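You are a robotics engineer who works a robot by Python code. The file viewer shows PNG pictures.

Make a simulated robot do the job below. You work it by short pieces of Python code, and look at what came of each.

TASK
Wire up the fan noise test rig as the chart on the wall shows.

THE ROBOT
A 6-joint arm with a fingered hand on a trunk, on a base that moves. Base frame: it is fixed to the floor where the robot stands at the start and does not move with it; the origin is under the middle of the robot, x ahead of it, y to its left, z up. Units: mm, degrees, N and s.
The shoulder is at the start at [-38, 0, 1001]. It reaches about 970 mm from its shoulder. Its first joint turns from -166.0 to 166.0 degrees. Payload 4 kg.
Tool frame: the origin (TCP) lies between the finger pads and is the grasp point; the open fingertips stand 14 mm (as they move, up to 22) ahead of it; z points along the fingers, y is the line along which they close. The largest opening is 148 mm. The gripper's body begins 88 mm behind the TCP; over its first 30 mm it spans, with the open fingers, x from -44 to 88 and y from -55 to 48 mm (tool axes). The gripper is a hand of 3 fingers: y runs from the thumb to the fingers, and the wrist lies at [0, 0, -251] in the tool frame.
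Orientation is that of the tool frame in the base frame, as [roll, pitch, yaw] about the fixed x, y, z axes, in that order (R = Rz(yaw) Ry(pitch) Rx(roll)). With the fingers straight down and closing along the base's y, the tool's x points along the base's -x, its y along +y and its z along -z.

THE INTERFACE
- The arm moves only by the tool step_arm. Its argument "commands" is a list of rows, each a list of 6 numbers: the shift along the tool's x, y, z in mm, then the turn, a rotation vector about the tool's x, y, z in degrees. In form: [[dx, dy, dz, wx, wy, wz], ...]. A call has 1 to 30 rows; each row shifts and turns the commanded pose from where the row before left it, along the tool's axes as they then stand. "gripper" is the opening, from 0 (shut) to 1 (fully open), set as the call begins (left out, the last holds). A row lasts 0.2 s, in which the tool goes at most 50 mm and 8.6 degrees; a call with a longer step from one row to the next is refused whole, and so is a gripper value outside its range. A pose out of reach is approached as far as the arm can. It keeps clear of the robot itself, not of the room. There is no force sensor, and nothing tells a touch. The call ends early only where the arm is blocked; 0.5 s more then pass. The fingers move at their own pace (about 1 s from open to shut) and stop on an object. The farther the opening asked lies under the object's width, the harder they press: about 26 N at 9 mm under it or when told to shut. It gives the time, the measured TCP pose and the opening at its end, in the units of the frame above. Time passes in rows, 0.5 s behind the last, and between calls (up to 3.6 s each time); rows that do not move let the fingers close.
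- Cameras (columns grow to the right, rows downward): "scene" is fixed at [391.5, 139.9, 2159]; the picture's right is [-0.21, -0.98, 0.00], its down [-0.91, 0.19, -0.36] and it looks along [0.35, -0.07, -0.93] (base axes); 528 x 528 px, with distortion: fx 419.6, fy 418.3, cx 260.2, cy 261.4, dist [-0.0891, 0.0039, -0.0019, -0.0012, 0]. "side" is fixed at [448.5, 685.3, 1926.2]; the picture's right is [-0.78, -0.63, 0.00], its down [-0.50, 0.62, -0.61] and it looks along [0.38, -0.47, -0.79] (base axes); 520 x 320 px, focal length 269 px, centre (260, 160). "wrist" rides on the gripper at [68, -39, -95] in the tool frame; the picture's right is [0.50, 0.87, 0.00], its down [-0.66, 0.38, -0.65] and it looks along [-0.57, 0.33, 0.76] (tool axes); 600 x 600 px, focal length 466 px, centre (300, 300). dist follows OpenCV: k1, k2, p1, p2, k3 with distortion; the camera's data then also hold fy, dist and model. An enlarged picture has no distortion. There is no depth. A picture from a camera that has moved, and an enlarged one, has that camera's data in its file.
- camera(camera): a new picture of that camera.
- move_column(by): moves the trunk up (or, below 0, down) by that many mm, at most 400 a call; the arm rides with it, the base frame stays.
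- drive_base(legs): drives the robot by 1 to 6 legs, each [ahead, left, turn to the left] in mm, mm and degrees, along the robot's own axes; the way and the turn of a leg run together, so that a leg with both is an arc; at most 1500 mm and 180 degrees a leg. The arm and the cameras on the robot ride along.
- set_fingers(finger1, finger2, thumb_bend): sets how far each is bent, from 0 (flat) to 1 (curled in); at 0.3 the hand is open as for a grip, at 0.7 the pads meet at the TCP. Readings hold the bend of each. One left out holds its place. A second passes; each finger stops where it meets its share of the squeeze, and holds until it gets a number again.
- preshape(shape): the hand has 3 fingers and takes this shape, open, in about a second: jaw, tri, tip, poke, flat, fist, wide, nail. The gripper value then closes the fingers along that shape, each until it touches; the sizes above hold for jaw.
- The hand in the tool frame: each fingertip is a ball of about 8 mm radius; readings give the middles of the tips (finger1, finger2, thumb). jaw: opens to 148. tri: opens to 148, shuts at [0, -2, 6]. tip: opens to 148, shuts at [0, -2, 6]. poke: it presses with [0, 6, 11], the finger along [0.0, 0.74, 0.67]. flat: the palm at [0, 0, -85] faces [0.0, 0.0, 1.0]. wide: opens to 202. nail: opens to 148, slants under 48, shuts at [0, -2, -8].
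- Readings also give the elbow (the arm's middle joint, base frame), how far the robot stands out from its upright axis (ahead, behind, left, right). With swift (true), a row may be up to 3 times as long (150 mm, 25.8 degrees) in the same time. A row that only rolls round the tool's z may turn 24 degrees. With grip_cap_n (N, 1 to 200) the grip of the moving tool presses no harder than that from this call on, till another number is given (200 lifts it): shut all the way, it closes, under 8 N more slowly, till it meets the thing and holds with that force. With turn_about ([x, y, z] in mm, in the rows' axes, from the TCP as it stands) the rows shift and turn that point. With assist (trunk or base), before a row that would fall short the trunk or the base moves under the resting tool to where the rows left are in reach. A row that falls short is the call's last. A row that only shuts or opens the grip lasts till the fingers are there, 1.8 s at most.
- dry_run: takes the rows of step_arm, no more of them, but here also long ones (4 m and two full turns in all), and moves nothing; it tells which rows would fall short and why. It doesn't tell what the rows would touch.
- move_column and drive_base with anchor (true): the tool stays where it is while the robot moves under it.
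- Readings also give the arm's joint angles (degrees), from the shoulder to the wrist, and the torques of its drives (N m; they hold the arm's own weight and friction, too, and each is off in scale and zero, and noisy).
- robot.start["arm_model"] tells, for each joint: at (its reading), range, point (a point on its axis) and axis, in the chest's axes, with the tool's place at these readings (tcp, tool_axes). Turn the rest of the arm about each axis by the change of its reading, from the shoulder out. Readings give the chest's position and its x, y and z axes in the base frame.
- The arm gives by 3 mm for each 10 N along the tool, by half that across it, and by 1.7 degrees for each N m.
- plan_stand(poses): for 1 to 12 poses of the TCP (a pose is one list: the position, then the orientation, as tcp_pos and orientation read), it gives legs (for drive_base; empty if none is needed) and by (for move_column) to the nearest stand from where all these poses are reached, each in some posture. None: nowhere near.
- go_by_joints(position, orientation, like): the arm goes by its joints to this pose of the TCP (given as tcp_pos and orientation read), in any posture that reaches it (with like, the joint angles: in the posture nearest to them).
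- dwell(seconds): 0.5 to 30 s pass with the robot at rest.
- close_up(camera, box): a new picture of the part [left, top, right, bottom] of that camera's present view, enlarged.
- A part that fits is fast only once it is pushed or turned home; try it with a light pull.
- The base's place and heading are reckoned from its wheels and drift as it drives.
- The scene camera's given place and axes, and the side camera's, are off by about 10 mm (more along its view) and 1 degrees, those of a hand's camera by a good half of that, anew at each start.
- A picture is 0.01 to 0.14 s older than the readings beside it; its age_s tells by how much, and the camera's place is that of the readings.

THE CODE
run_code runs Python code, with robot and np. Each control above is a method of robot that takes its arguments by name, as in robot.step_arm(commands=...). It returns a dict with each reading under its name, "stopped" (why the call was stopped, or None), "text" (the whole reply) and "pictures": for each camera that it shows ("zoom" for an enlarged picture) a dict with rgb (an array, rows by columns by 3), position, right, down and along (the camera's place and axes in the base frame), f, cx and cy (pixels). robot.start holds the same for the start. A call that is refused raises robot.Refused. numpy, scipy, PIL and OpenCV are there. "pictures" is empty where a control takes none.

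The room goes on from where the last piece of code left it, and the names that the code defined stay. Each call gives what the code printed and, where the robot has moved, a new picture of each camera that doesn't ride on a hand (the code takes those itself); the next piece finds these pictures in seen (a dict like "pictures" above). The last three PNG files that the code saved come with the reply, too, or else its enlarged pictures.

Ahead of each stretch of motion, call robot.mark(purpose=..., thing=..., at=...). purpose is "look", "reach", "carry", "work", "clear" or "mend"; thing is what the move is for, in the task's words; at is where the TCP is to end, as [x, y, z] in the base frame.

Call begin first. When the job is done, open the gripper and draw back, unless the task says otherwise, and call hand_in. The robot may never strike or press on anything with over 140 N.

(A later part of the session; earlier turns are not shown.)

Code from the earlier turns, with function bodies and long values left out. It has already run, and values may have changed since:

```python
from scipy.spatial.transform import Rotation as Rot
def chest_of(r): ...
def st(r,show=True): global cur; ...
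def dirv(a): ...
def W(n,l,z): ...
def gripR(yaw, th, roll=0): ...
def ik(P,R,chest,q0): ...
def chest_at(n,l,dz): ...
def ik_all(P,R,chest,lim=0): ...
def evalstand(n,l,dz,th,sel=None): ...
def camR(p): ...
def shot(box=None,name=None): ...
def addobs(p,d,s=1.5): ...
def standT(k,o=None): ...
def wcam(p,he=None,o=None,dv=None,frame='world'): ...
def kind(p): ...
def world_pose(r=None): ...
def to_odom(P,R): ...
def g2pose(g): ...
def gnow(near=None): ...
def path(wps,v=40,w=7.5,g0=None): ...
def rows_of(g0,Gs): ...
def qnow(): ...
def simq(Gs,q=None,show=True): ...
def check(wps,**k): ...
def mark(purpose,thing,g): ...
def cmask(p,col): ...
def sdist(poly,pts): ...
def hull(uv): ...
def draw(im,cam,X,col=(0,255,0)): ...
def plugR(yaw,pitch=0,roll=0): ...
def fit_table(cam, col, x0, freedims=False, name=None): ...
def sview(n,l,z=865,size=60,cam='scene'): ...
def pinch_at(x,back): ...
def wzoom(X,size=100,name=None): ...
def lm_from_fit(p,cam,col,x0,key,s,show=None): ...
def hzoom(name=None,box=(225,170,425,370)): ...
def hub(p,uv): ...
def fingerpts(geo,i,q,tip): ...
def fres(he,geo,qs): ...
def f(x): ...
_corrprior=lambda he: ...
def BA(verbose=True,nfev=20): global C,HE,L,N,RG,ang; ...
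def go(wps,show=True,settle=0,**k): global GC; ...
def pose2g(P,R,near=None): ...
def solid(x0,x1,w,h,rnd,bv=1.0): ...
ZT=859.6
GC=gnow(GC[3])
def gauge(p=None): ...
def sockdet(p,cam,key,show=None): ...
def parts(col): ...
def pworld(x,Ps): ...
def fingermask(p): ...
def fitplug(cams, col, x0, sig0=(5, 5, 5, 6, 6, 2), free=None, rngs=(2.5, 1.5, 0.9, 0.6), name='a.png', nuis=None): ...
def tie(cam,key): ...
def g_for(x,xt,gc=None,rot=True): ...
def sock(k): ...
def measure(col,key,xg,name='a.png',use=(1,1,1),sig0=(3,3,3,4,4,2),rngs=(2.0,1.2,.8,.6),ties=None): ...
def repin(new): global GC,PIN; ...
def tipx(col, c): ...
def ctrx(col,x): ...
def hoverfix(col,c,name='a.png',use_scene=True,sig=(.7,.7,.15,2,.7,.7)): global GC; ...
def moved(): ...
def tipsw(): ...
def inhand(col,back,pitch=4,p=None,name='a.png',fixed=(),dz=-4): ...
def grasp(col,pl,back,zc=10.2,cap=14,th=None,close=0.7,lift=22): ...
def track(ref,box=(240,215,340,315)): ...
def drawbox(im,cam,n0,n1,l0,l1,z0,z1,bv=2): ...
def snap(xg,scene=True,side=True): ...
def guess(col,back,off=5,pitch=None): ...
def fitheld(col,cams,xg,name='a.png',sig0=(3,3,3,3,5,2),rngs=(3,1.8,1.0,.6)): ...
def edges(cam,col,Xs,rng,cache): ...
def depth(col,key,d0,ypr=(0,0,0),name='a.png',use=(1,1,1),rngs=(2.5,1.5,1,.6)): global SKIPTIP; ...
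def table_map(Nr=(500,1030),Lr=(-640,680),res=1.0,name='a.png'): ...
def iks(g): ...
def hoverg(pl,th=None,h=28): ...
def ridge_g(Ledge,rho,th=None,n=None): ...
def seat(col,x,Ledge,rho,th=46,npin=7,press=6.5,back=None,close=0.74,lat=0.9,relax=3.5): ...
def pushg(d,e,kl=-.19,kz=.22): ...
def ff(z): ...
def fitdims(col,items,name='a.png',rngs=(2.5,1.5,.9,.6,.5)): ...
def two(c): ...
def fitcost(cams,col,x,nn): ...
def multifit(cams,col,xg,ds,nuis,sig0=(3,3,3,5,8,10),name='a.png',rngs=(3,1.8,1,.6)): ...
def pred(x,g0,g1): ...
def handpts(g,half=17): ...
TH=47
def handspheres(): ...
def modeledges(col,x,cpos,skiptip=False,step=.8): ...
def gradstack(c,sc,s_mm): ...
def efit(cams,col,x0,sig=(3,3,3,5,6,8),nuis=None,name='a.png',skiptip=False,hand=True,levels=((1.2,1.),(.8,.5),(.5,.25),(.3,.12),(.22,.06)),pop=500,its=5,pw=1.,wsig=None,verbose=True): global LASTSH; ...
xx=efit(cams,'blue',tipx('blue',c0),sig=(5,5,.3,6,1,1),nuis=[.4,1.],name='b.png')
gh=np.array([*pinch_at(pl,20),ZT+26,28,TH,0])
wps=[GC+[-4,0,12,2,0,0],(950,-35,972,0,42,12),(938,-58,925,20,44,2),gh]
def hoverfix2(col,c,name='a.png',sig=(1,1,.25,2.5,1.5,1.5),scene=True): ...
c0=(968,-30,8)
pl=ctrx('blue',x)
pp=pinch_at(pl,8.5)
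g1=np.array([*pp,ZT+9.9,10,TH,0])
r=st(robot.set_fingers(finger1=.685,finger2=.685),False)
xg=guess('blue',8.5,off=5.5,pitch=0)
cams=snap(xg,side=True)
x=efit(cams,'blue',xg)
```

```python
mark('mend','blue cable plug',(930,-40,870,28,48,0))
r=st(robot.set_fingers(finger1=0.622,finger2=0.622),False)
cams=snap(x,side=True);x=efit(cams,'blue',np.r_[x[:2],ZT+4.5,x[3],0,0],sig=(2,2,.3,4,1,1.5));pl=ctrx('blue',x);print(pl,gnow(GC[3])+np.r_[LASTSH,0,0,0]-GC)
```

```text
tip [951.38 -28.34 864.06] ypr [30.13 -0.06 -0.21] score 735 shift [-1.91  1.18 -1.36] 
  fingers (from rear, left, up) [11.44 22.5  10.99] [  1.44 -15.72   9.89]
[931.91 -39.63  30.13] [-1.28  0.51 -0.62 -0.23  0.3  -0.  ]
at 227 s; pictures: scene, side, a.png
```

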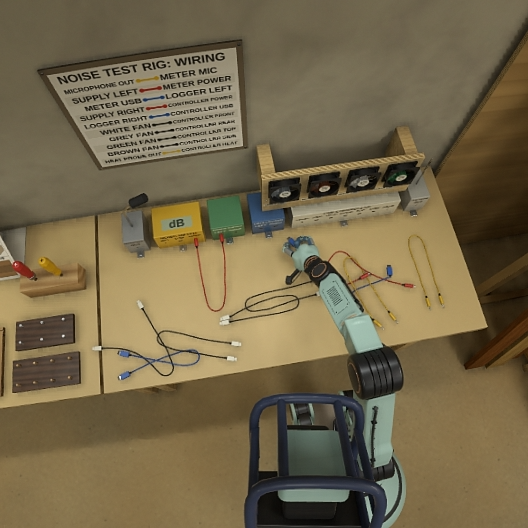

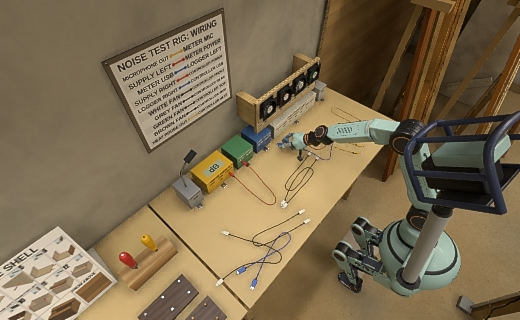

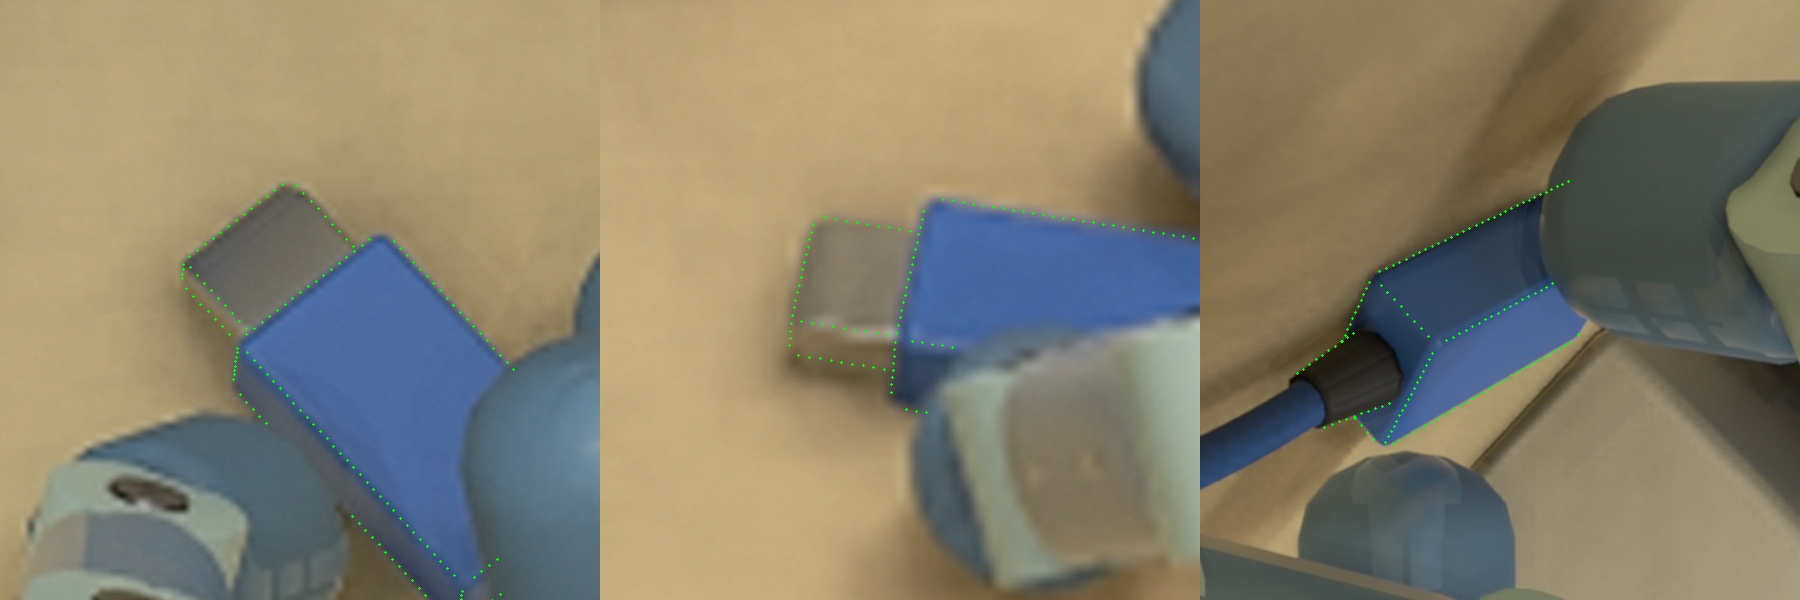

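```python
GC[:3]=gnow(GC[3])[:3]+LASTSH*.8
pp=pinch_at(pl,2);g1=np.array([*pp,ZT+9.7,pl[2],49,0])
mark('reach','blue cable plug',g1)
go([g1],cmd=True,v=7,w=5,grip_cap_n=200)
r=st(robot.set_fingers(finger1=.68,finger2=.68),False);print(r['bend'],r['fingertips'][:2],gnow(GC[3])-GC,tipsw().mean(0)[2]-ZT)
cams0=snap(x,side=False);cur0=cur
go([GC+[0,0,-.5,0,-17,0]],cmd=True,v=7,w=4)
xg=np.r_[x[:2],ZT+4,x[3],-3,0];cams=snap(xg,side=True);x1=efit(cams,'blue',xg,sig=(3,2,1.5,3,5,5));print(tipsw().mean(0)[2]+LASTSH[2]-ZT)
cur1=cur;cur=cur0;x0_=efit(cams0,'blue',x,sig=(2,2,.3,3,1.5,2),name='b.png');cur=cur1
```

```text
t 228.2 g [931.87 -40.53 868.59  29.97  49.4    0.2 ] err [ 1.69  0.1  -0.71 -0.16  0.4   0.2 ] q [  2.8  19.5  94.7  73.   26.2 -93.4] tips [[19.9, 10.6, 6.1], [-20.5, 11.0, 6.6]]
[0.66, 0.66, 1.0] [[12.7, 6.4, 7.2], [-12.8, 6.2, 7.9]] [ 2.72 -0.36  2.89 -0.26  0.4   0.3 ] 10.669803878793005
t 231.1 g [932.16 -40.45 872.09  30.07  32.6   -0.2 ] err [ 1.97  0.19  3.29 -0.06  0.6  -0.2 ] q [ -0.5  22.6  79.5  25.2  38.3 -46.2] tips [[12.7, 6.4, 7.2], [-14.3, 5.2, 8.2]]
tip [951.96 -29.69 862.39] ypr [30.74 -2.94 -3.  ] score 478 shift [-1.46  0.25 -0.57] 
  fingers (from rear, left, up) [12.27 14.19  7.  ] [ 11.55 -12.69   4.15]
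9.571315199164928
tip [951.7  -29.15 863.99] ypr [30.26 -0.21  0.25] score 423 shift [-2.12  0.9  -0.6 ] 
  fingers (from rear, left, up) [13.07 13.82  5.9 ] [ 13.3  -11.68   5.28]
at 231 s; pictures: scene, side, a.png, b.png
```

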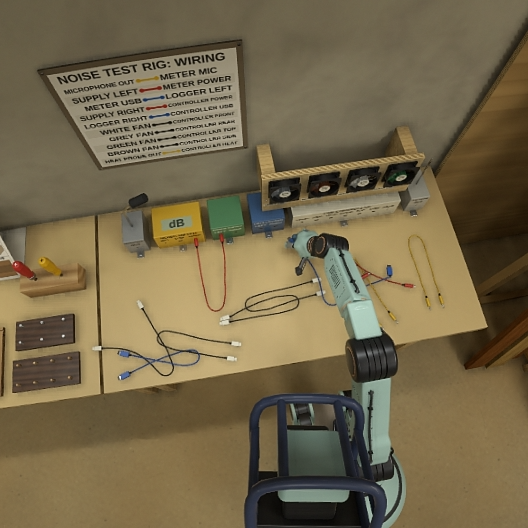

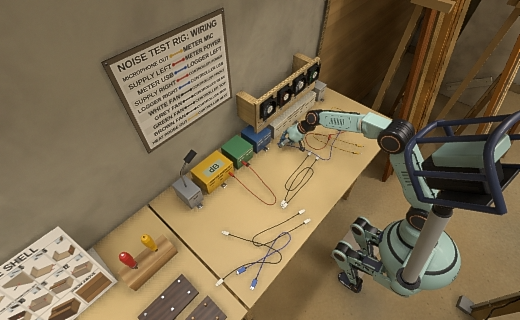

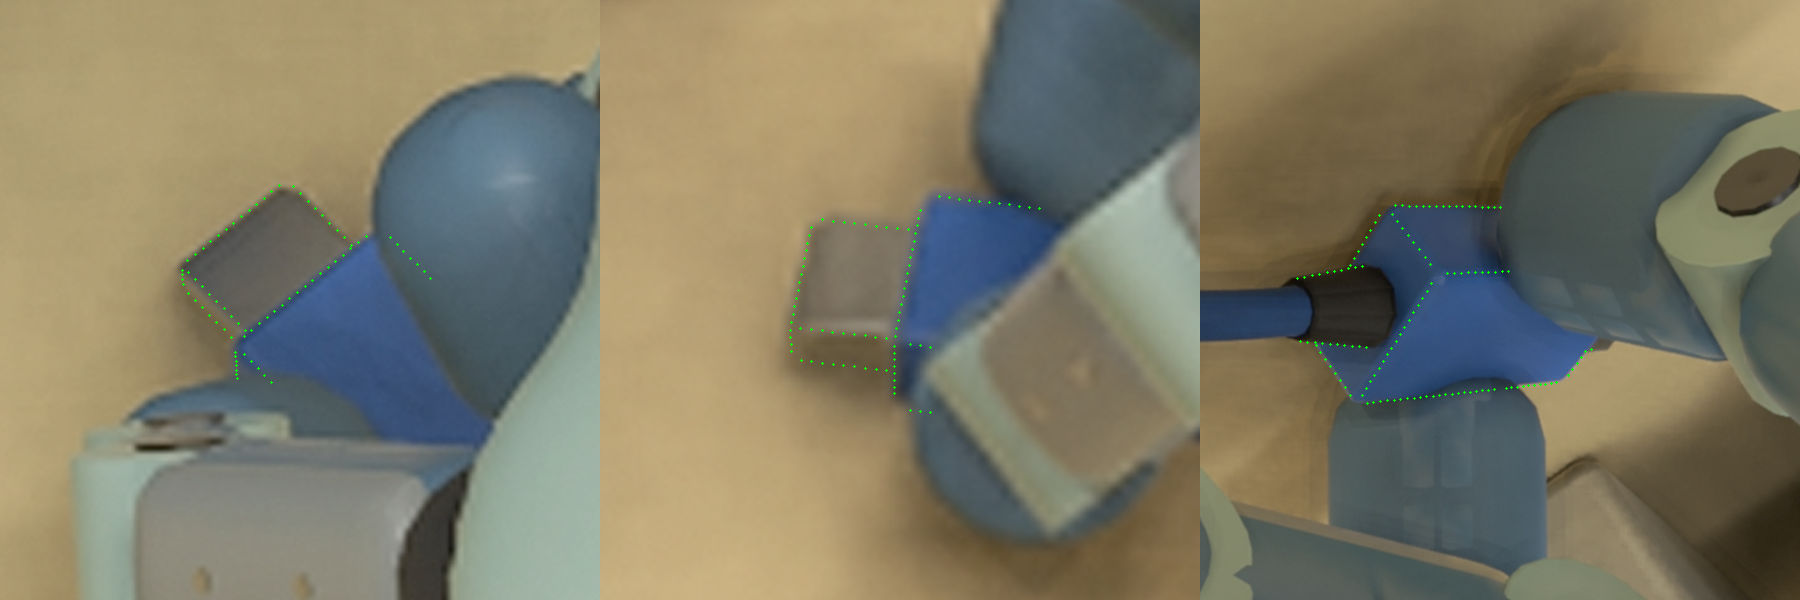

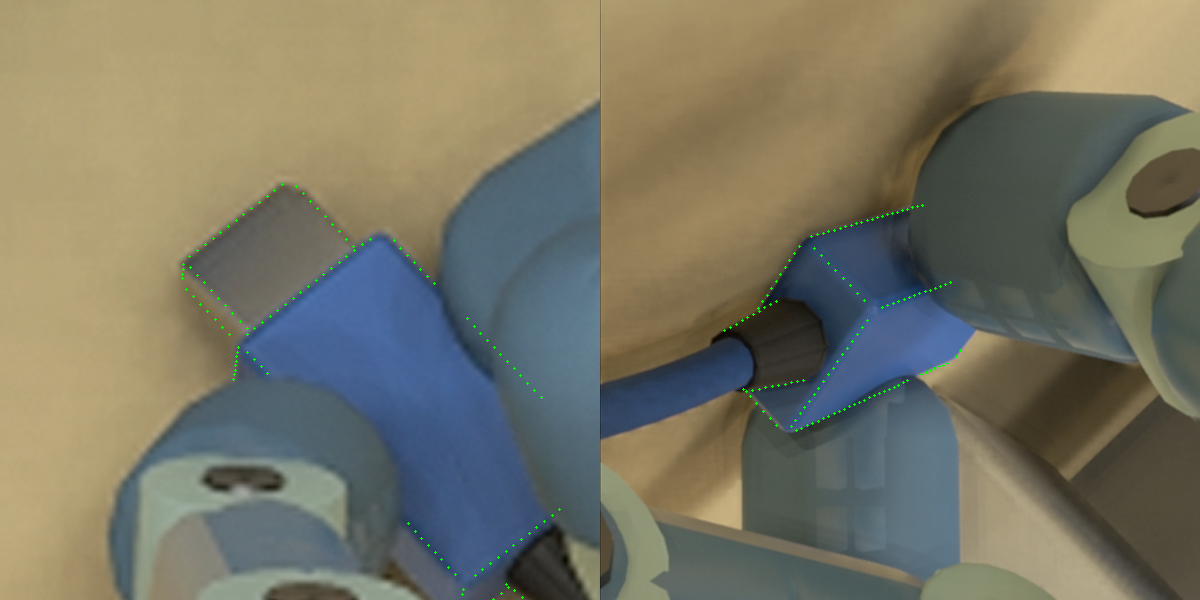

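```python
GC[:3]+=[-.5,0,0]
r=st(robot.set_fingers(finger1=.638,finger2=.638),False)
g1=np.array([*pinch_at(ctrx('blue',x1),2.5),ZT+8.2,30.5,12,0]);simq(path([g1],g0=GC,v=7,w=5)[1])
go([g1],cmd=True,v=7,w=5)
print(tipsw()[:,2]-ZT)
r=st(robot.set_fingers(finger1=.68,finger2=.68),False);print(r['bend'],r['fingertips'][:2],gnow(GC[3])-GC,tipsw().mean(0)[2]-ZT)
xg=np.r_[x1[:2],ZT+4.5,30.5,0,0];cams=snap(xg,side=True);x2=efit(cams,'blue',xg,sig=(2,2,.4,3,2,3));print(tipsw().mean(0)[2]+LASTSH[2]-ZT)
```

```text
n 6 end q [ -4.  35.  52.   5.  70. -28.] min [ -4.  23.  52.   5.  42. -42.] max [ -1.  35.  77.  21.  70. -28.] step [1. 3. 7. 6. 8. 6.] err 0.0
t 233.8 g [933.09 -42.29 868.52  30.37  12.2    0.  ] err [ 2.61  0.18  0.72 -0.13  0.2   0.  ] q [ -4.2  35.2  51.    4.8  69.7 -27.9] tips [[17.6, 10.8, 5.8], [-17.8, 10.6, 5.9]]
[9.81 9.67]
[0.68, 0.64, 1.0] [[11.6, 4.4, 5.6], [-15.1, 8.1, 7.9]] [ 2.48 -0.72  4.37 -0.03  0.5  -0.2 ] 11.568890086152237
tip [956.19 -38.25 865.68] ypr [17.78  3.69 10.87] score 210 shift [-2.11 -2.08 -0.7 ] 
  fingers (from rear, left, up) [ 4.96 12.89  5.17] [ 14.73 -12.18   7.96]
10.865432992454089
at 236 s; pictures: scene, side, a.png
```

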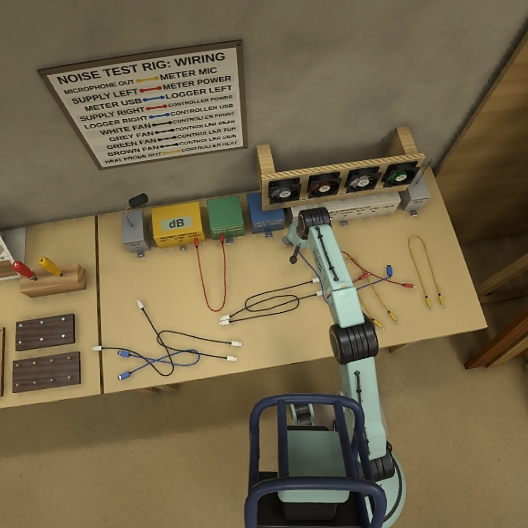

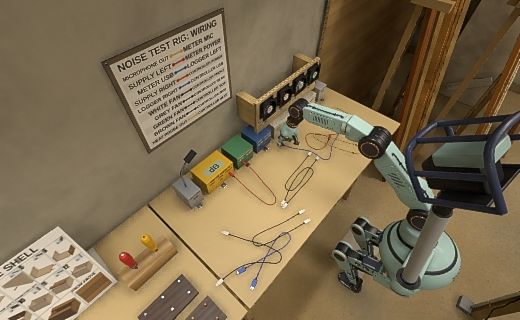

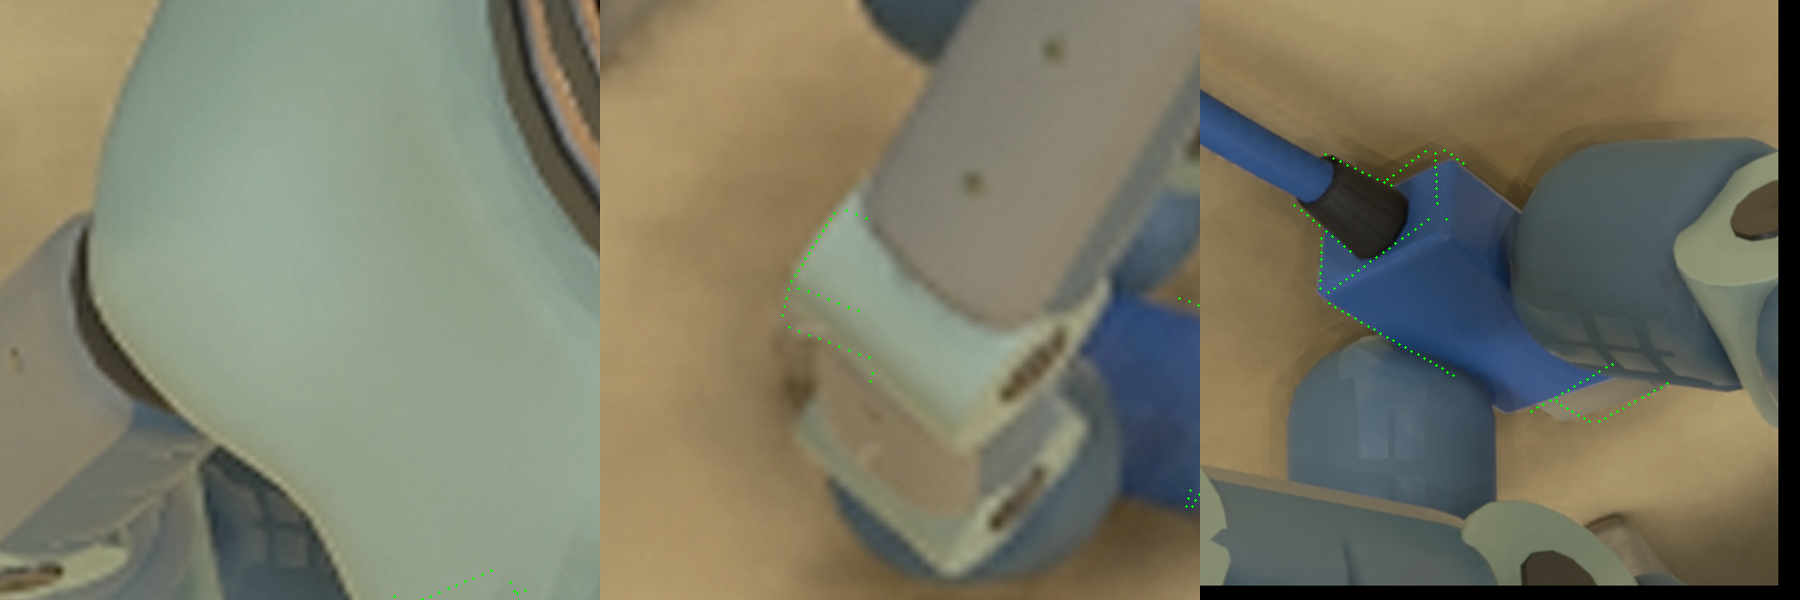

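```python
r=st(robot.set_fingers(finger1=.625,finger2=.625),False)
TH=45;pl=np.array([933,-42,22.]);gh=hoverg(pl,h=20);mark('mend','blue cable plug',gh)
go([GC+[-2,0,7,-2,8,0],gh],cmd=True,v=12,w=6,settle=1)
cams=[sview(pl[0],pl[1],866,40),sview(pl[0],pl[1],866,36,'side'),wcam(wzoom(W(pl[0],pl[1],866),170))]
x=efit(cams,'blue',tipx('blue',pl),sig=(4,4,.25,7,1,1),nuis=[0,0,1.3]);pl=ctrx('blue',x);print(pl,gnow(GC[3])+np.r_[LASTSH,0,0,0]-GC)
```

```text
t 239.0 g [919.54 -48.94 880.08  21.57  45.1    0.1 ] err [ 1.37 -0.95  0.48 -0.43  0.1   0.1 ] q [  0.2  15.7  96.7  54.5  19.2 -68.9] tips [[20.1, 11.2, 6.0], [-18.5, 11.4, 5.0]]
tip [949.52 -27.57 864.06] ypr [30.76  0.23 -0.32] score 785 shift [-1.65  0.94 -0.22] 
  fingers (from rear, left, up) [ 4.63 17.93 18.68] [ -2.09 -20.09  19.27]
[930.18 -39.07  30.76] [-0.28 -0.01  0.25 -0.43  0.1   0.1 ]
at 239 s; pictures: scene, side, a.png
```

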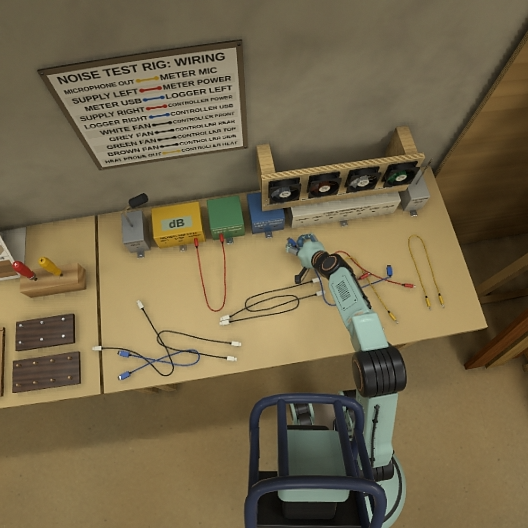

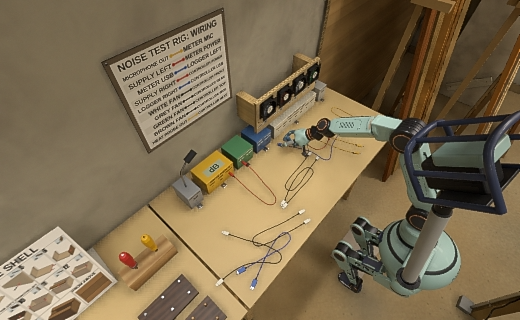

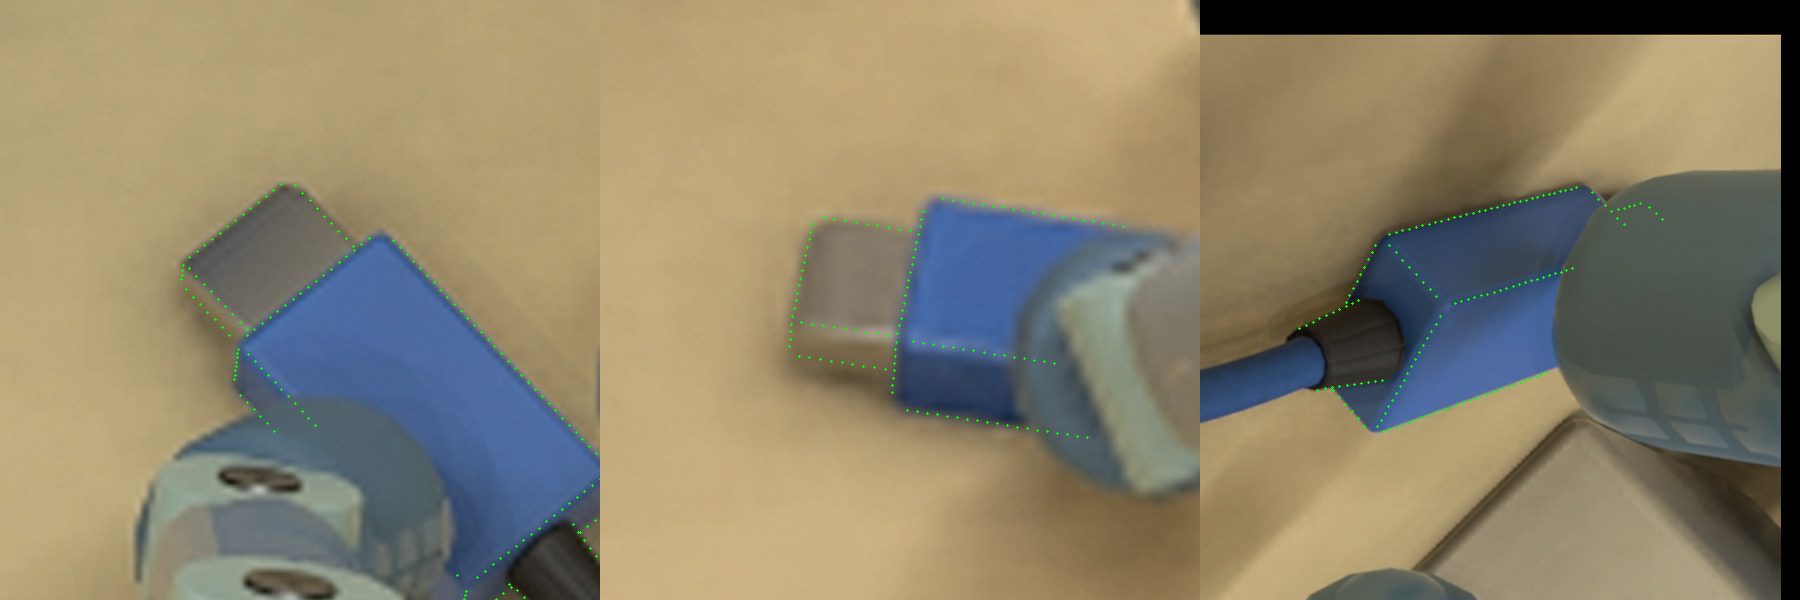

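```python
GC[:3]=gnow(GC[3])[:3]+LASTSH
g1=np.array([*pinch_at(pl,5.5),ZT+7.8,pl[2],TH,0]);mark('reach','blue cable plug',g1)
go([g1+[-2,-1,5,0,0,0],g1],cmd=True,v=7,w=5,grip_cap_n=200)
r=st(robot.set_fingers(finger1=.661,finger2=.661),False);print(r['bend'],r['fingertips'][:2],gnow(GC[3])-GC,tipsw().mean(0)[2]-ZT)
cams=snap(x,side=True);x2=efit(cams,'blue',x,sig=(1.5,1.5,.4,2,1.5,3));print(tipsw().mean(0)[2]+LASTSH[2]-ZT)
```

```text
t 240.0 g [928.64 -42.51 867.48  30.27  45.1    0.  ] err [ 3.18 -0.62  0.08 -0.49  0.1   0.  ] q [  2.3  19.5  92.5  59.4  26.9 -80.5] tips [[20.1, 11.2, 6.0], [-18.5, 11.4, 5.0]]
[0.66, 0.66, 1.0] [[13.8, 7.0, 5.6], [-14.1, 6.4, 5.9]] [1.57 0.58 3.03 0.11 0.4  0.1 ] 10.432931537443778
tip [948.56 -29.8  863.25] ypr [30.7  -0.32 -1.43] score 584 shift [-1.28  0.41 -0.62] 
  fingers (from rear, left, up) [10.41 15.74  6.76] [ 10.29 -12.13   5.37]
9.816931969840425
at 241 s; pictures: scene, side, a.png
```

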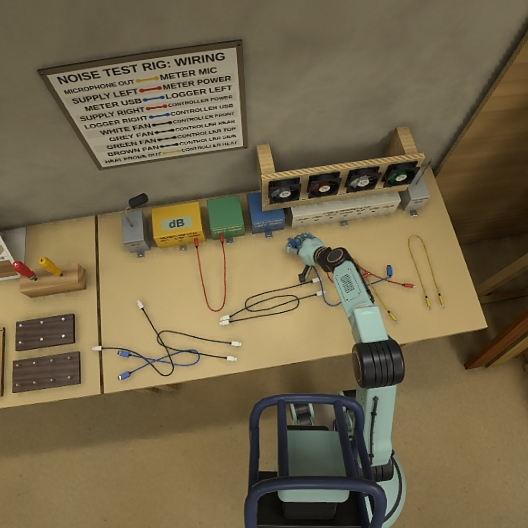

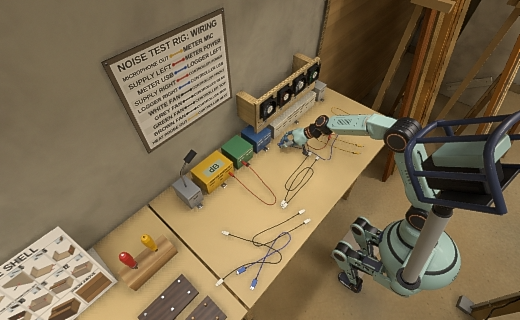

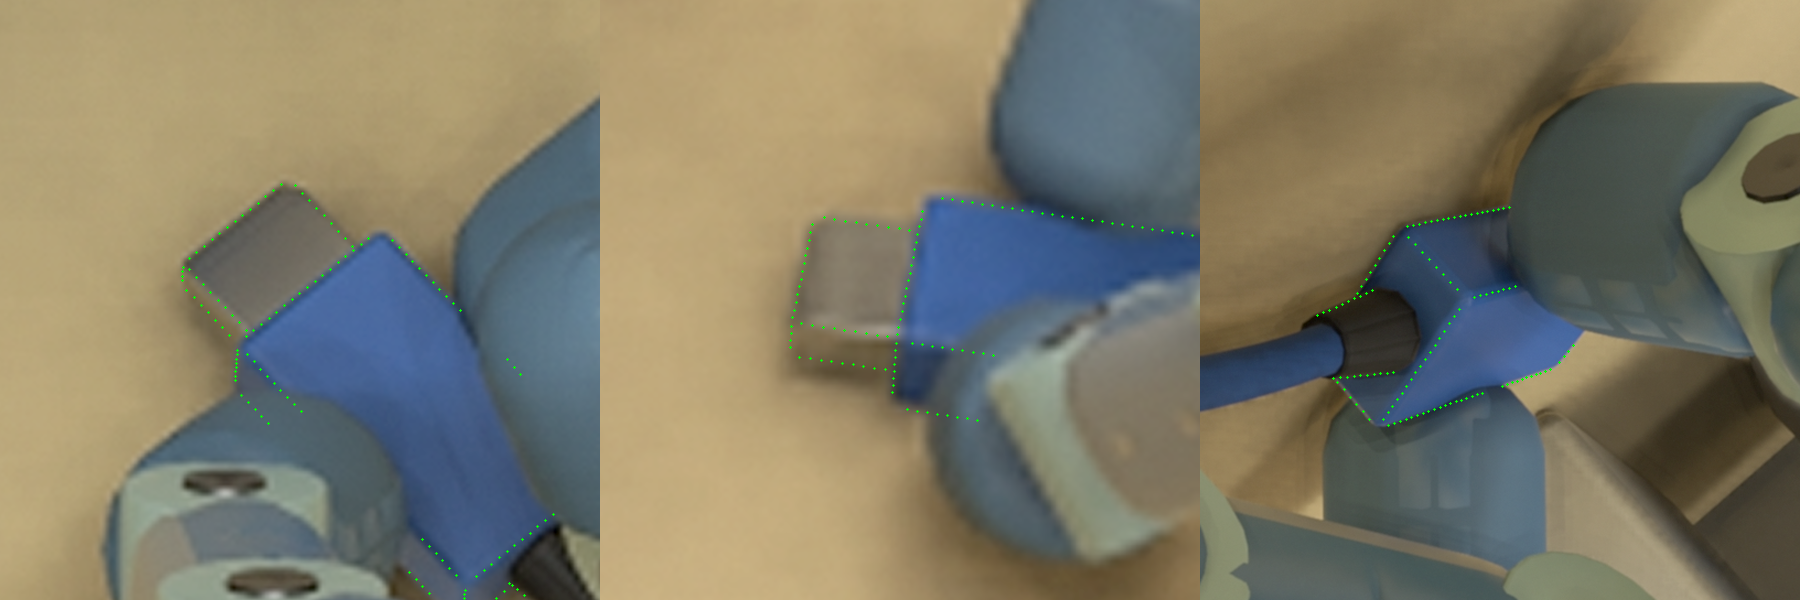

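```python
pl=ctrx('blue',x2)
def T_(g): g=np.r_[g,np.zeros(6-len(g))].astype(float);return np.array([g[0],g[1],g[2],g[3]+180,-g[4],-g[5]])
def rollrows(a,n): return [[0,0,0,0,0,a/n]]*n
gh=hoverg(pl,th=45,h=30);print(iks(gh),iks(T_(gh)))
r=st(robot.set_fingers(finger1=.625,finger2=.625),False)
mark('mend','blue cable plug',T_(gh))
def gorows(Ps,Rs,**kw):
    P,R=g2pose(GC);rows=[]
    for P2,R2 in zip(Ps,Rs): rows.append(np.r_[R.T@(P2-P),Rot.from_matrix(R.T@R2).as_rotvec(degrees=True)].round(4).tolist());P,R=P2,R2
    return rows
P1,R1=g2pose(gh+[-6,-3,6,0,0,0]);P2,R2=g2pose(T_(gh));P0,R0=g2pose(GC)
for sg in (1,-1):
    n_=9;Ps=[(P0+P1)/2,P1]+[P1]*n_+[(P1+P2)/2,P2];Rs=[R1,R1]+[R1@Rot.from_euler('z',sg*180*(k+1)/n_,degrees=True).as_matrix() for k in range(n_)]+[R2,R2]
    q=qnow()
    for P_,R_ in zip(Ps,Rs): q,e=ik(*to_odom(P_,R_),chest_of(cur),q)
    print(sg,q.round(),e)
    if e<1: rows=gorows(Ps,Rs)
print(robot.dry_run(commands=rows)['text'])
r=st(robot.step_arm(commands=rows+[[0]*6]));GC=T_(gh);print(gnow(GC[3])-GC)
p=shot(None,'b.png')
cams=[sview(pl[0],pl[1],866,40),sview(pl[0],pl[1],866,36,'side'),wcam(wzoom(W(pl[0],pl[1],866),170))]
x=efit(cams,'blue',tipx('blue',pl),sig=(2,2,.25,3,1,1),nuis=[0,0,1.5]);pl=ctrx('blue',x);print(pl,gnow(GC[3])+np.r_[LASTSH,0,0,0]-GC)
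```

```text
[[3, 16, 94, 57, 29, -78], [3, 16, 94, -123, -29, 102]] [[3, 17, 91, -127, -30, -74], [3, 17, 91, 53, 30, 106]]
1 [  3.  17.  91.  53.  30. 106.] 4.549783966010315e-13
-1 [   3.   17.   91. -127.  -30.  -74.] 2.1306769162288158e-13
would fall short: row 7, 8, 9, 10, 11, 12, 13 (row 7: joint 6 at its end (1 is at the shoulder); short by 2.0 mm and 4.0 degrees; another posture of the arm reaches the last pose; with assist the robot looks for a place from which the rows are in reach)
fingertips at the last pose, as now bent (base frame): [[926.0, -120.0, 887.0], [907.0, -85.0, 886.0], [877.0, -123.0, 906.0]]
t 244.0 stop None tcp [905.7, -107.1, 894.8] [-173.9, 44.5, -143.8] w 37.0 bend [0.62, 0.62, 1.0] 
  tips [[19.8, 10.6, 6.0], [-20.3, 10.4, 5.6], [0.2, 28.9, -38.4]] 
  q [3.6, 15.4, 0.0, 93.8, 55.3, 29.6, -173.0]
[-11.24   1.38   0.38 -81.43  38.9  -44.5 ]
tip [947.97 -29.75 863.66] ypr [30.01 -0.48 -0.03] score 839 shift [-0.83 -0.7  -0.36] 
  fingers (from rear, left, up) [-26.04   6.62  11.31] [ 1.69 11.01 39.96]
[928.49 -41.    30.01] [-12.07   0.68   0.01 -81.43  38.9  -44.5 ]
at 244 s; pictures: scene, side, b.png, a.png
```

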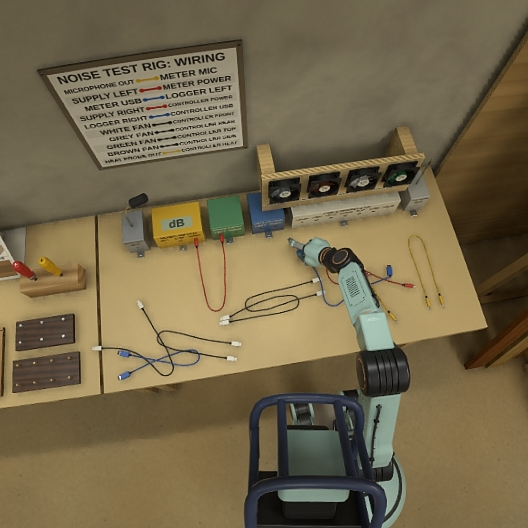

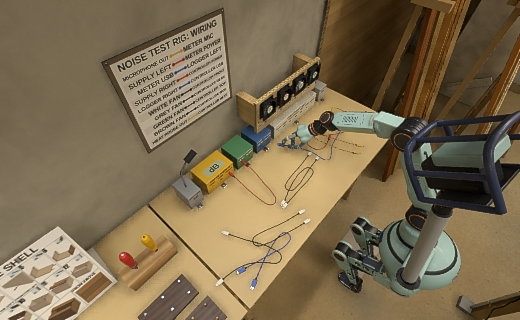

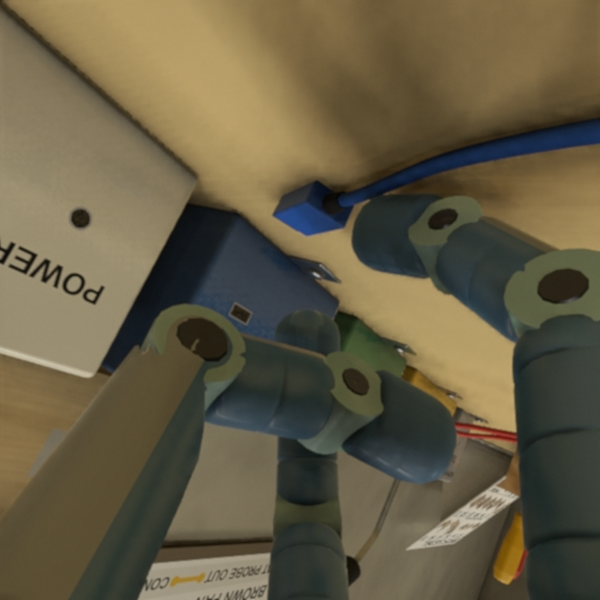

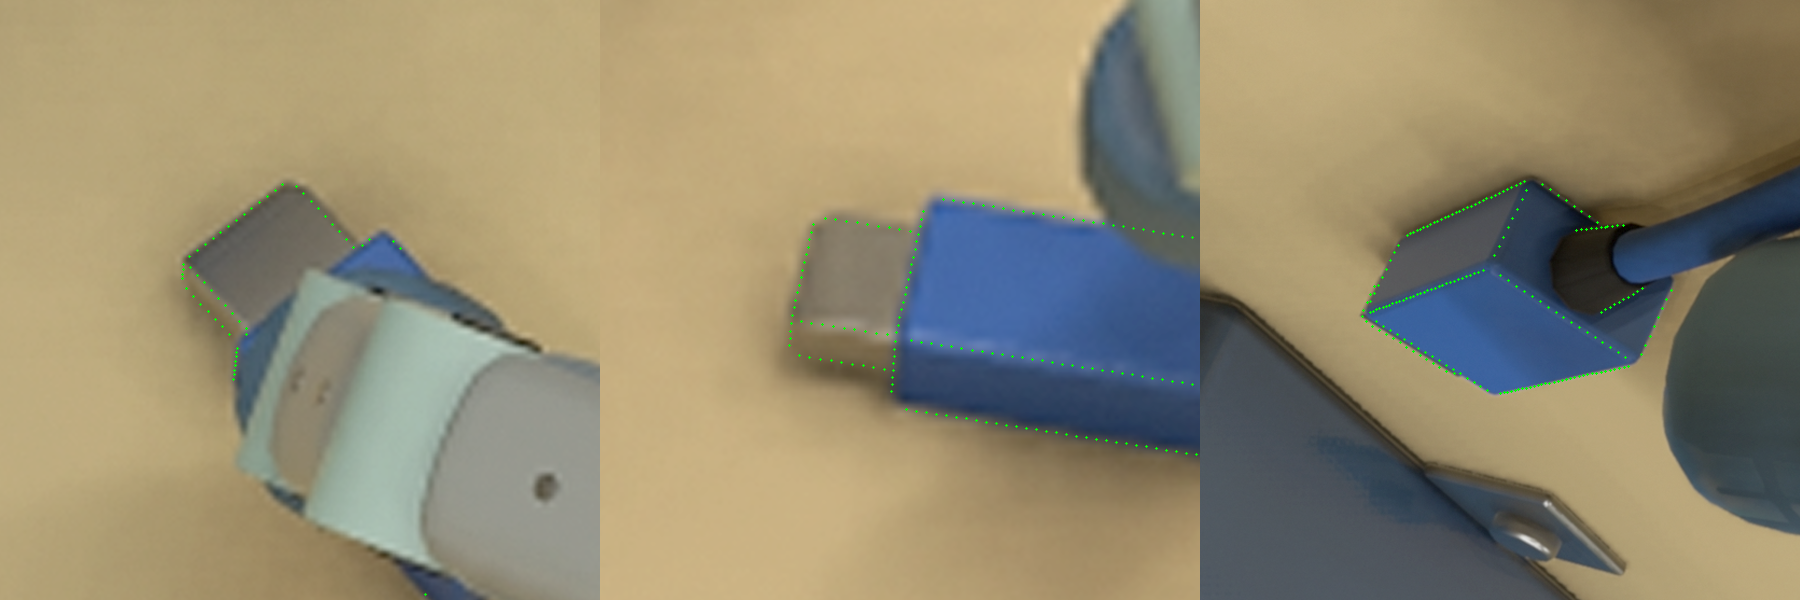

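```python
Pn,Rn=world_pose();a_=106.5+173;n_=12
Ps=[Pn+(P1-Pn)*(k+1)/n_ for k in range(n_)]+[(P1+P2)/2,P2]
Rs=[Rn@Rot.from_euler('z',a_*(k+1)/n_,degrees=True).as_matrix() for k in range(n_)];print(np.degrees(Rot.from_matrix(Rs[-1].T@R2).magnitude()));Rs+=[R2,R2]
P,R=Pn,Rn;rows=[]
for k,(P_,R_) in enumerate(zip(Ps,Rs)):
    if k<n_: P_=Pn
    rows.append(np.r_[R.T@(P_-P),Rot.from_matrix(R.T@R_).as_rotvec(degrees=True)].round(4).tolist());P,R=P_,R_
print(robot.dry_run(commands=rows)['text'])
mark('mend','blue cable plug',T_(gh))
r=st(robot.step_arm(commands=rows+[[0]*6]));GC=T_(gh);print(gnow(GC[3])-GC)
p=shot(None,'b.png')
cams=[sview(pl[0],pl[1],866,40),sview(pl[0],pl[1],866,36,'side'),wcam(wzoom(W(pl[0],pl[1],866),170))]
x=efit(cams,'blue',tipx('blue',pl),sig=(1,1,.25,2,1,1),nuis=[0,0,1.5]);pl=ctrx('blue',x);print(pl,gnow(GC[3])+np.r_[LASTSH,0,0,0]-GC)
```

```text
3.4059922414151216
every row is in reach
fingertips at the last pose, as now bent (base frame): [[923.0, -120.0, 888.0], [905.0, -85.0, 888.0], [875.0, -123.0, 908.0]]
t 247.2 stop None tcp [916.1, -101.0, 899.9] [-135.3, 0.3, -62.8] w 37.0 bend [0.62, 0.62, 1.0] 
  tips [[19.8, 10.6, 6.0], [-20.3, 10.4, 5.6], [-0.2, 29.2, -38.9]] 
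  q [2.7, 16.8, 0.0, 90.6, 51.7, 30.1, 108.0]
[-1.52 -0.77  0.76 -0.43  0.3  -0.3 ]
tip [948.05 -29.97 864.01] ypr [29.47  0.02 -0.17] score 986 shift [ 1.25 -0.26 -0.92] 
  fingers (from rear, left, up) [ -4.23 -21.58  23.09] [-4.93 18.51 23.85]
[928.46 -41.03  29.47] [-0.27 -1.03 -0.16 -0.43  0.3  -0.3 ]
at 247 s; pictures: scene, side, b.png, a.png
```

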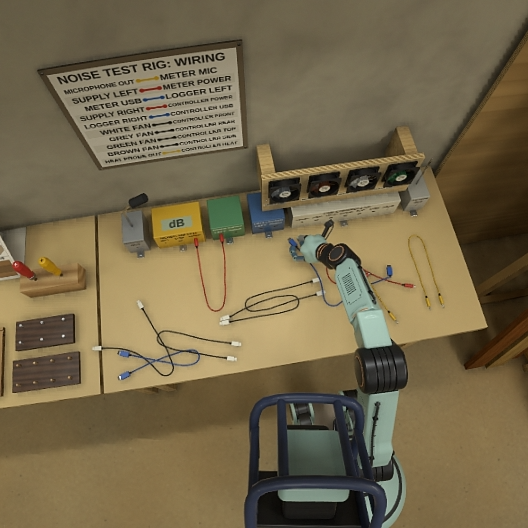

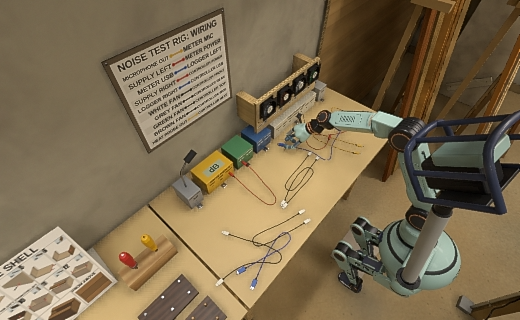

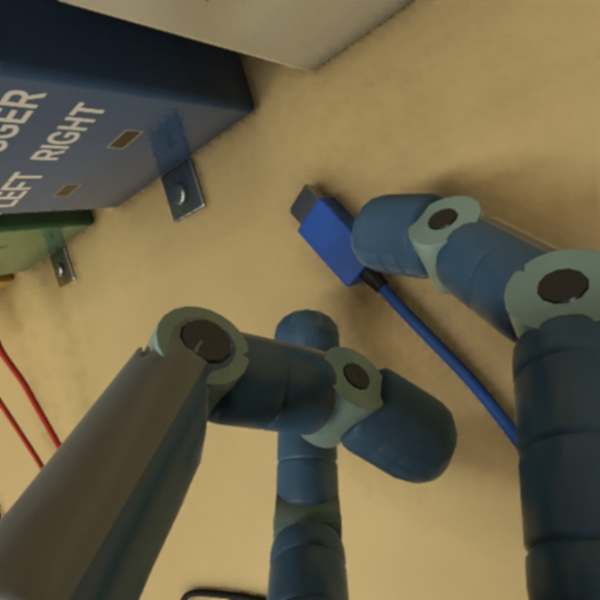

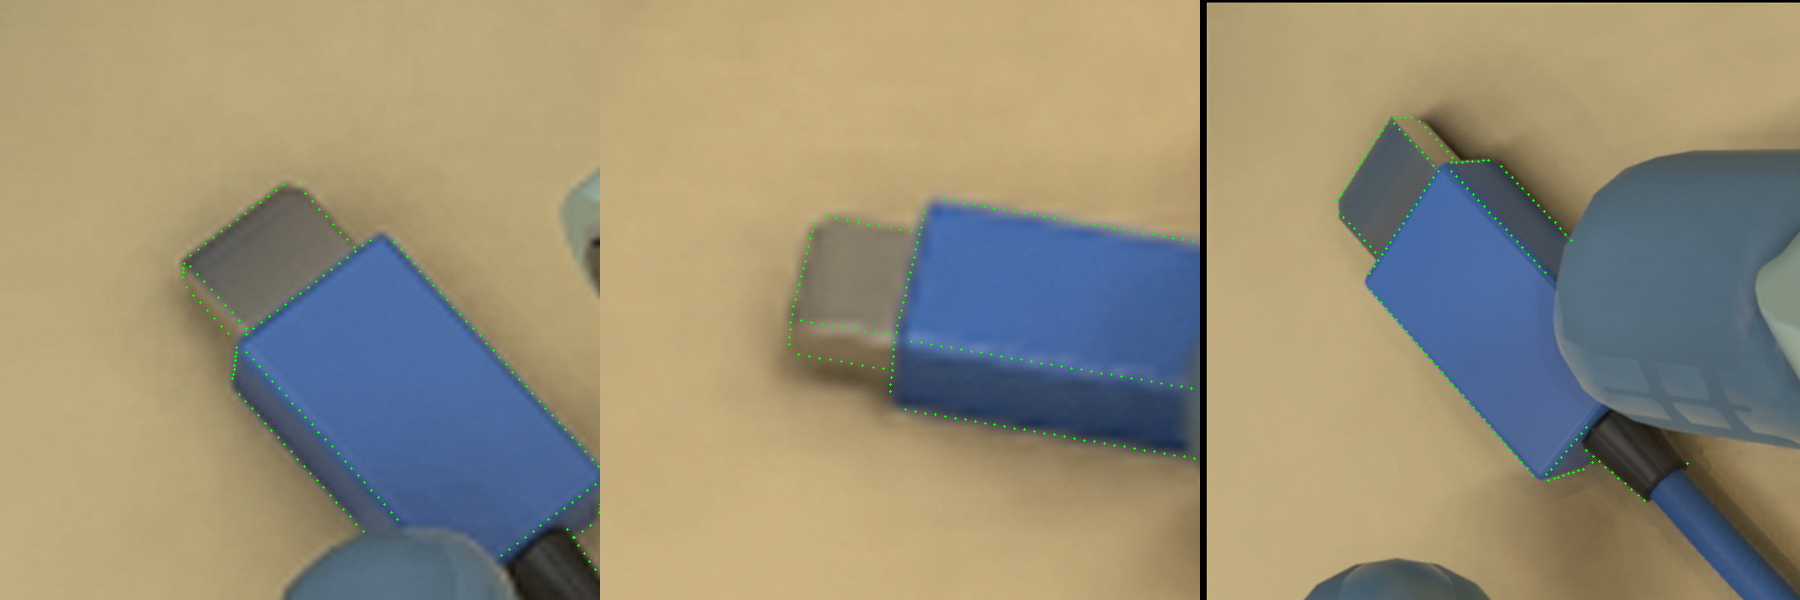

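```python
GC[:3]=gnow(GC[3])[:3]+LASTSH
g1=T_([*pinch_at(pl,4.5),ZT+10.2,pl[2],45,0]);mark('reach','blue cable plug',g1)
r=st(robot.set_fingers(finger1=.638,finger2=.638),False)
go([g1+[-1.5,-.8,6,0,0,0],g1],cmd=True,v=8,w=5,grip_cap_n=200);print(tipsw()[:,2]-ZT)
r=st(robot.set_fingers(finger1=.663,finger2=.663),False);print(r['bend'],r['fingertips'][:2],gnow(GC[3])-GC,tipsw().mean(0)[2]-ZT)
cams=snap(x,side=True);x2=efit(cams,'blue',x,sig=(1.5,1.5,.6,2,2,3));print(tipsw().mean(0)[2]+LASTSH[2]-ZT)
```

```text
t 249.0 g [924.61 -42.87 870.36 209.07 -44.9    0.1 ] err [ 0.06  0.37  0.56 -0.4   0.1   0.1 ] q [  1.3  18.8  90.8  54.1  26.6 106.4] tips [[18.0, 9.9, 5.9], [-17.9, 10.5, 5.7]]
[9.16 8.82]
[0.67, 0.65, 1.0] [[13.0, 5.9, 5.7], [-13.6, 6.6, 7.0]] [-0.23  0.26  0.76 -0.4   0.1   0.1 ] 11.589834685375195
tip [949.07 -28.13 864.58] ypr [29.51 -0.03 -8.49] score 789 shift [-0.54  0.34 -0.53] 
  fingers (from rear, left, up) [  8.05 -14.04   4.77] [ 8.68 12.48  7.25]
11.056118140677995
at 250 s; pictures: scene, side, a.png
```

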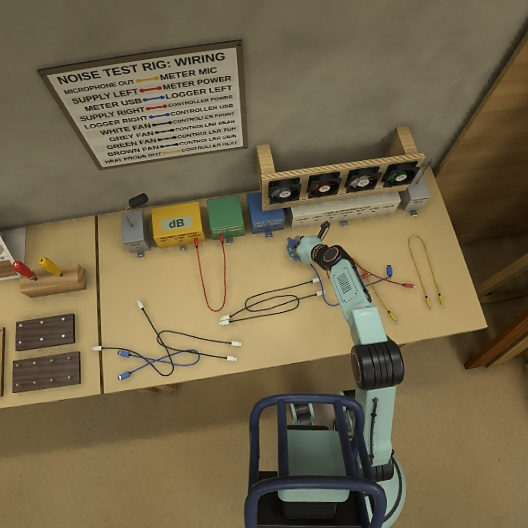

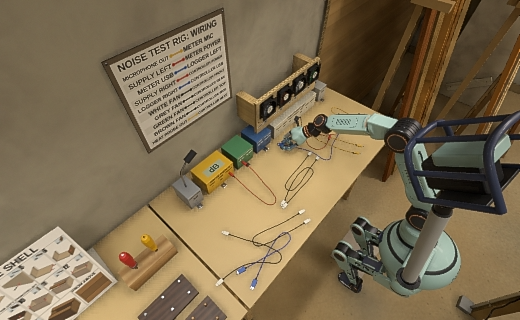

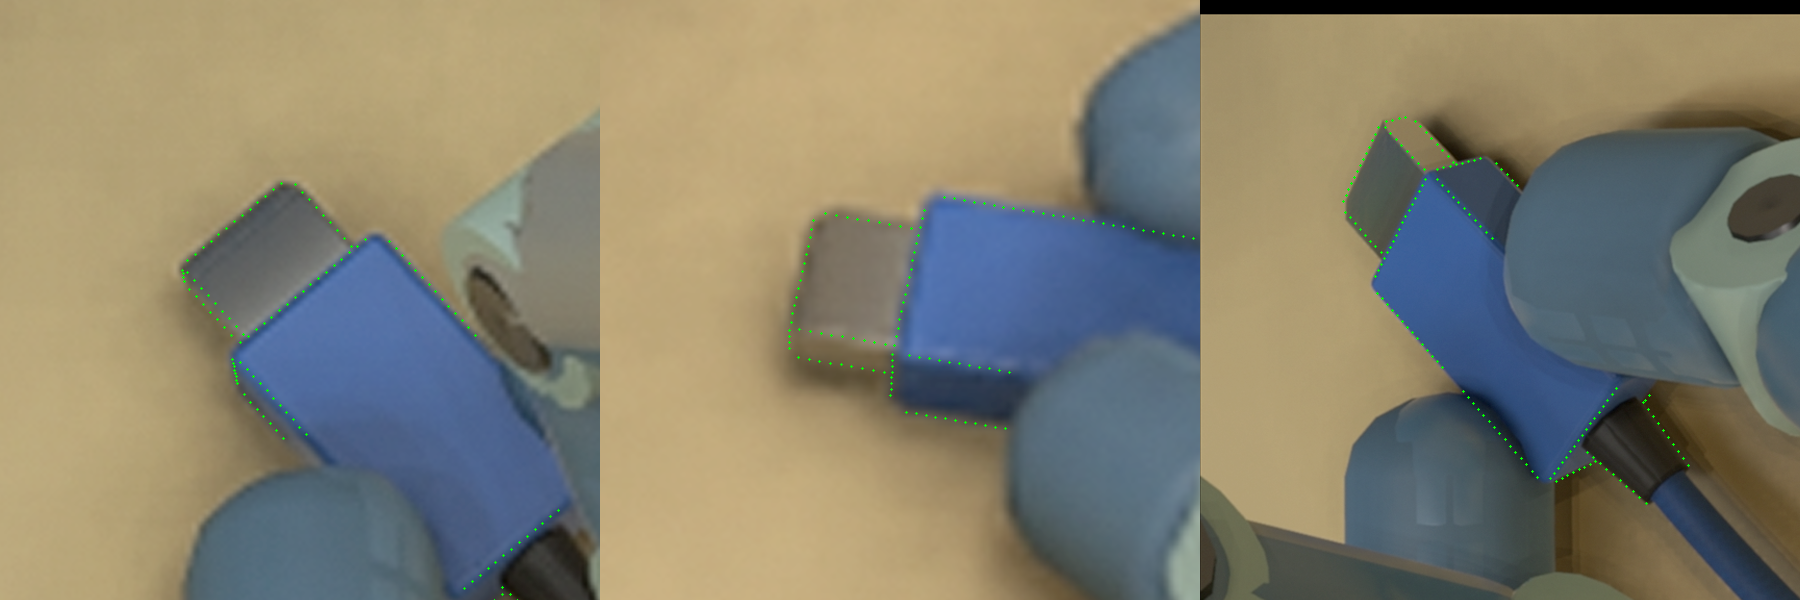

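```python
r=st(robot.set_fingers(finger1=.642,finger2=.642),False)
go([GC+[0.2,0.5,-3.0,0,0,0]],cmd=True,v=8,w=5);print(tipsw()[:,2]-ZT)
r=st(robot.set_fingers(finger1=.668,finger2=.668),False);print(r['bend'],r['fingertips'][:2],gnow(GC[3])-GC,tipsw().mean(0)[2]-ZT)
cams=snap(x,side=True);x2=efit(cams,'blue',x,sig=(1.5,1.5,.6,2,2,3));print(tipsw().mean(0)[2]+LASTSH[2]-ZT)
```

```text
t 252.0 g [924.58 -41.77 867.85 209.07 -45.1    0.2 ] err [-0.16  0.97  1.05 -0.4  -0.1   0.2 ] q [  1.2  19.1  90.9  54.7  26.3 105.8] tips [[15.7, 7.8, 5.3], [-15.9, 7.9, 6.6]]
[8.59 7.49]
[0.65, 0.65, 1.0] [[14.4, 11.2, 3.9], [-14.7, 11.0, 4.1]] [-0.36 -0.13  3.46 -0.5   0.2  -0.  ] 9.54027732325801
tip [946.28 -29.64 864.12] ypr [29.24  0.48 -0.36] score 809 shift [ 0.19  0.55 -0.79] 
  fingers (from rear, left, up) [  7.12 -14.88   4.38] [ 7.55 14.22  4.56]
8.747598654098056
at 253 s; pictures: scene, side, a.png
```

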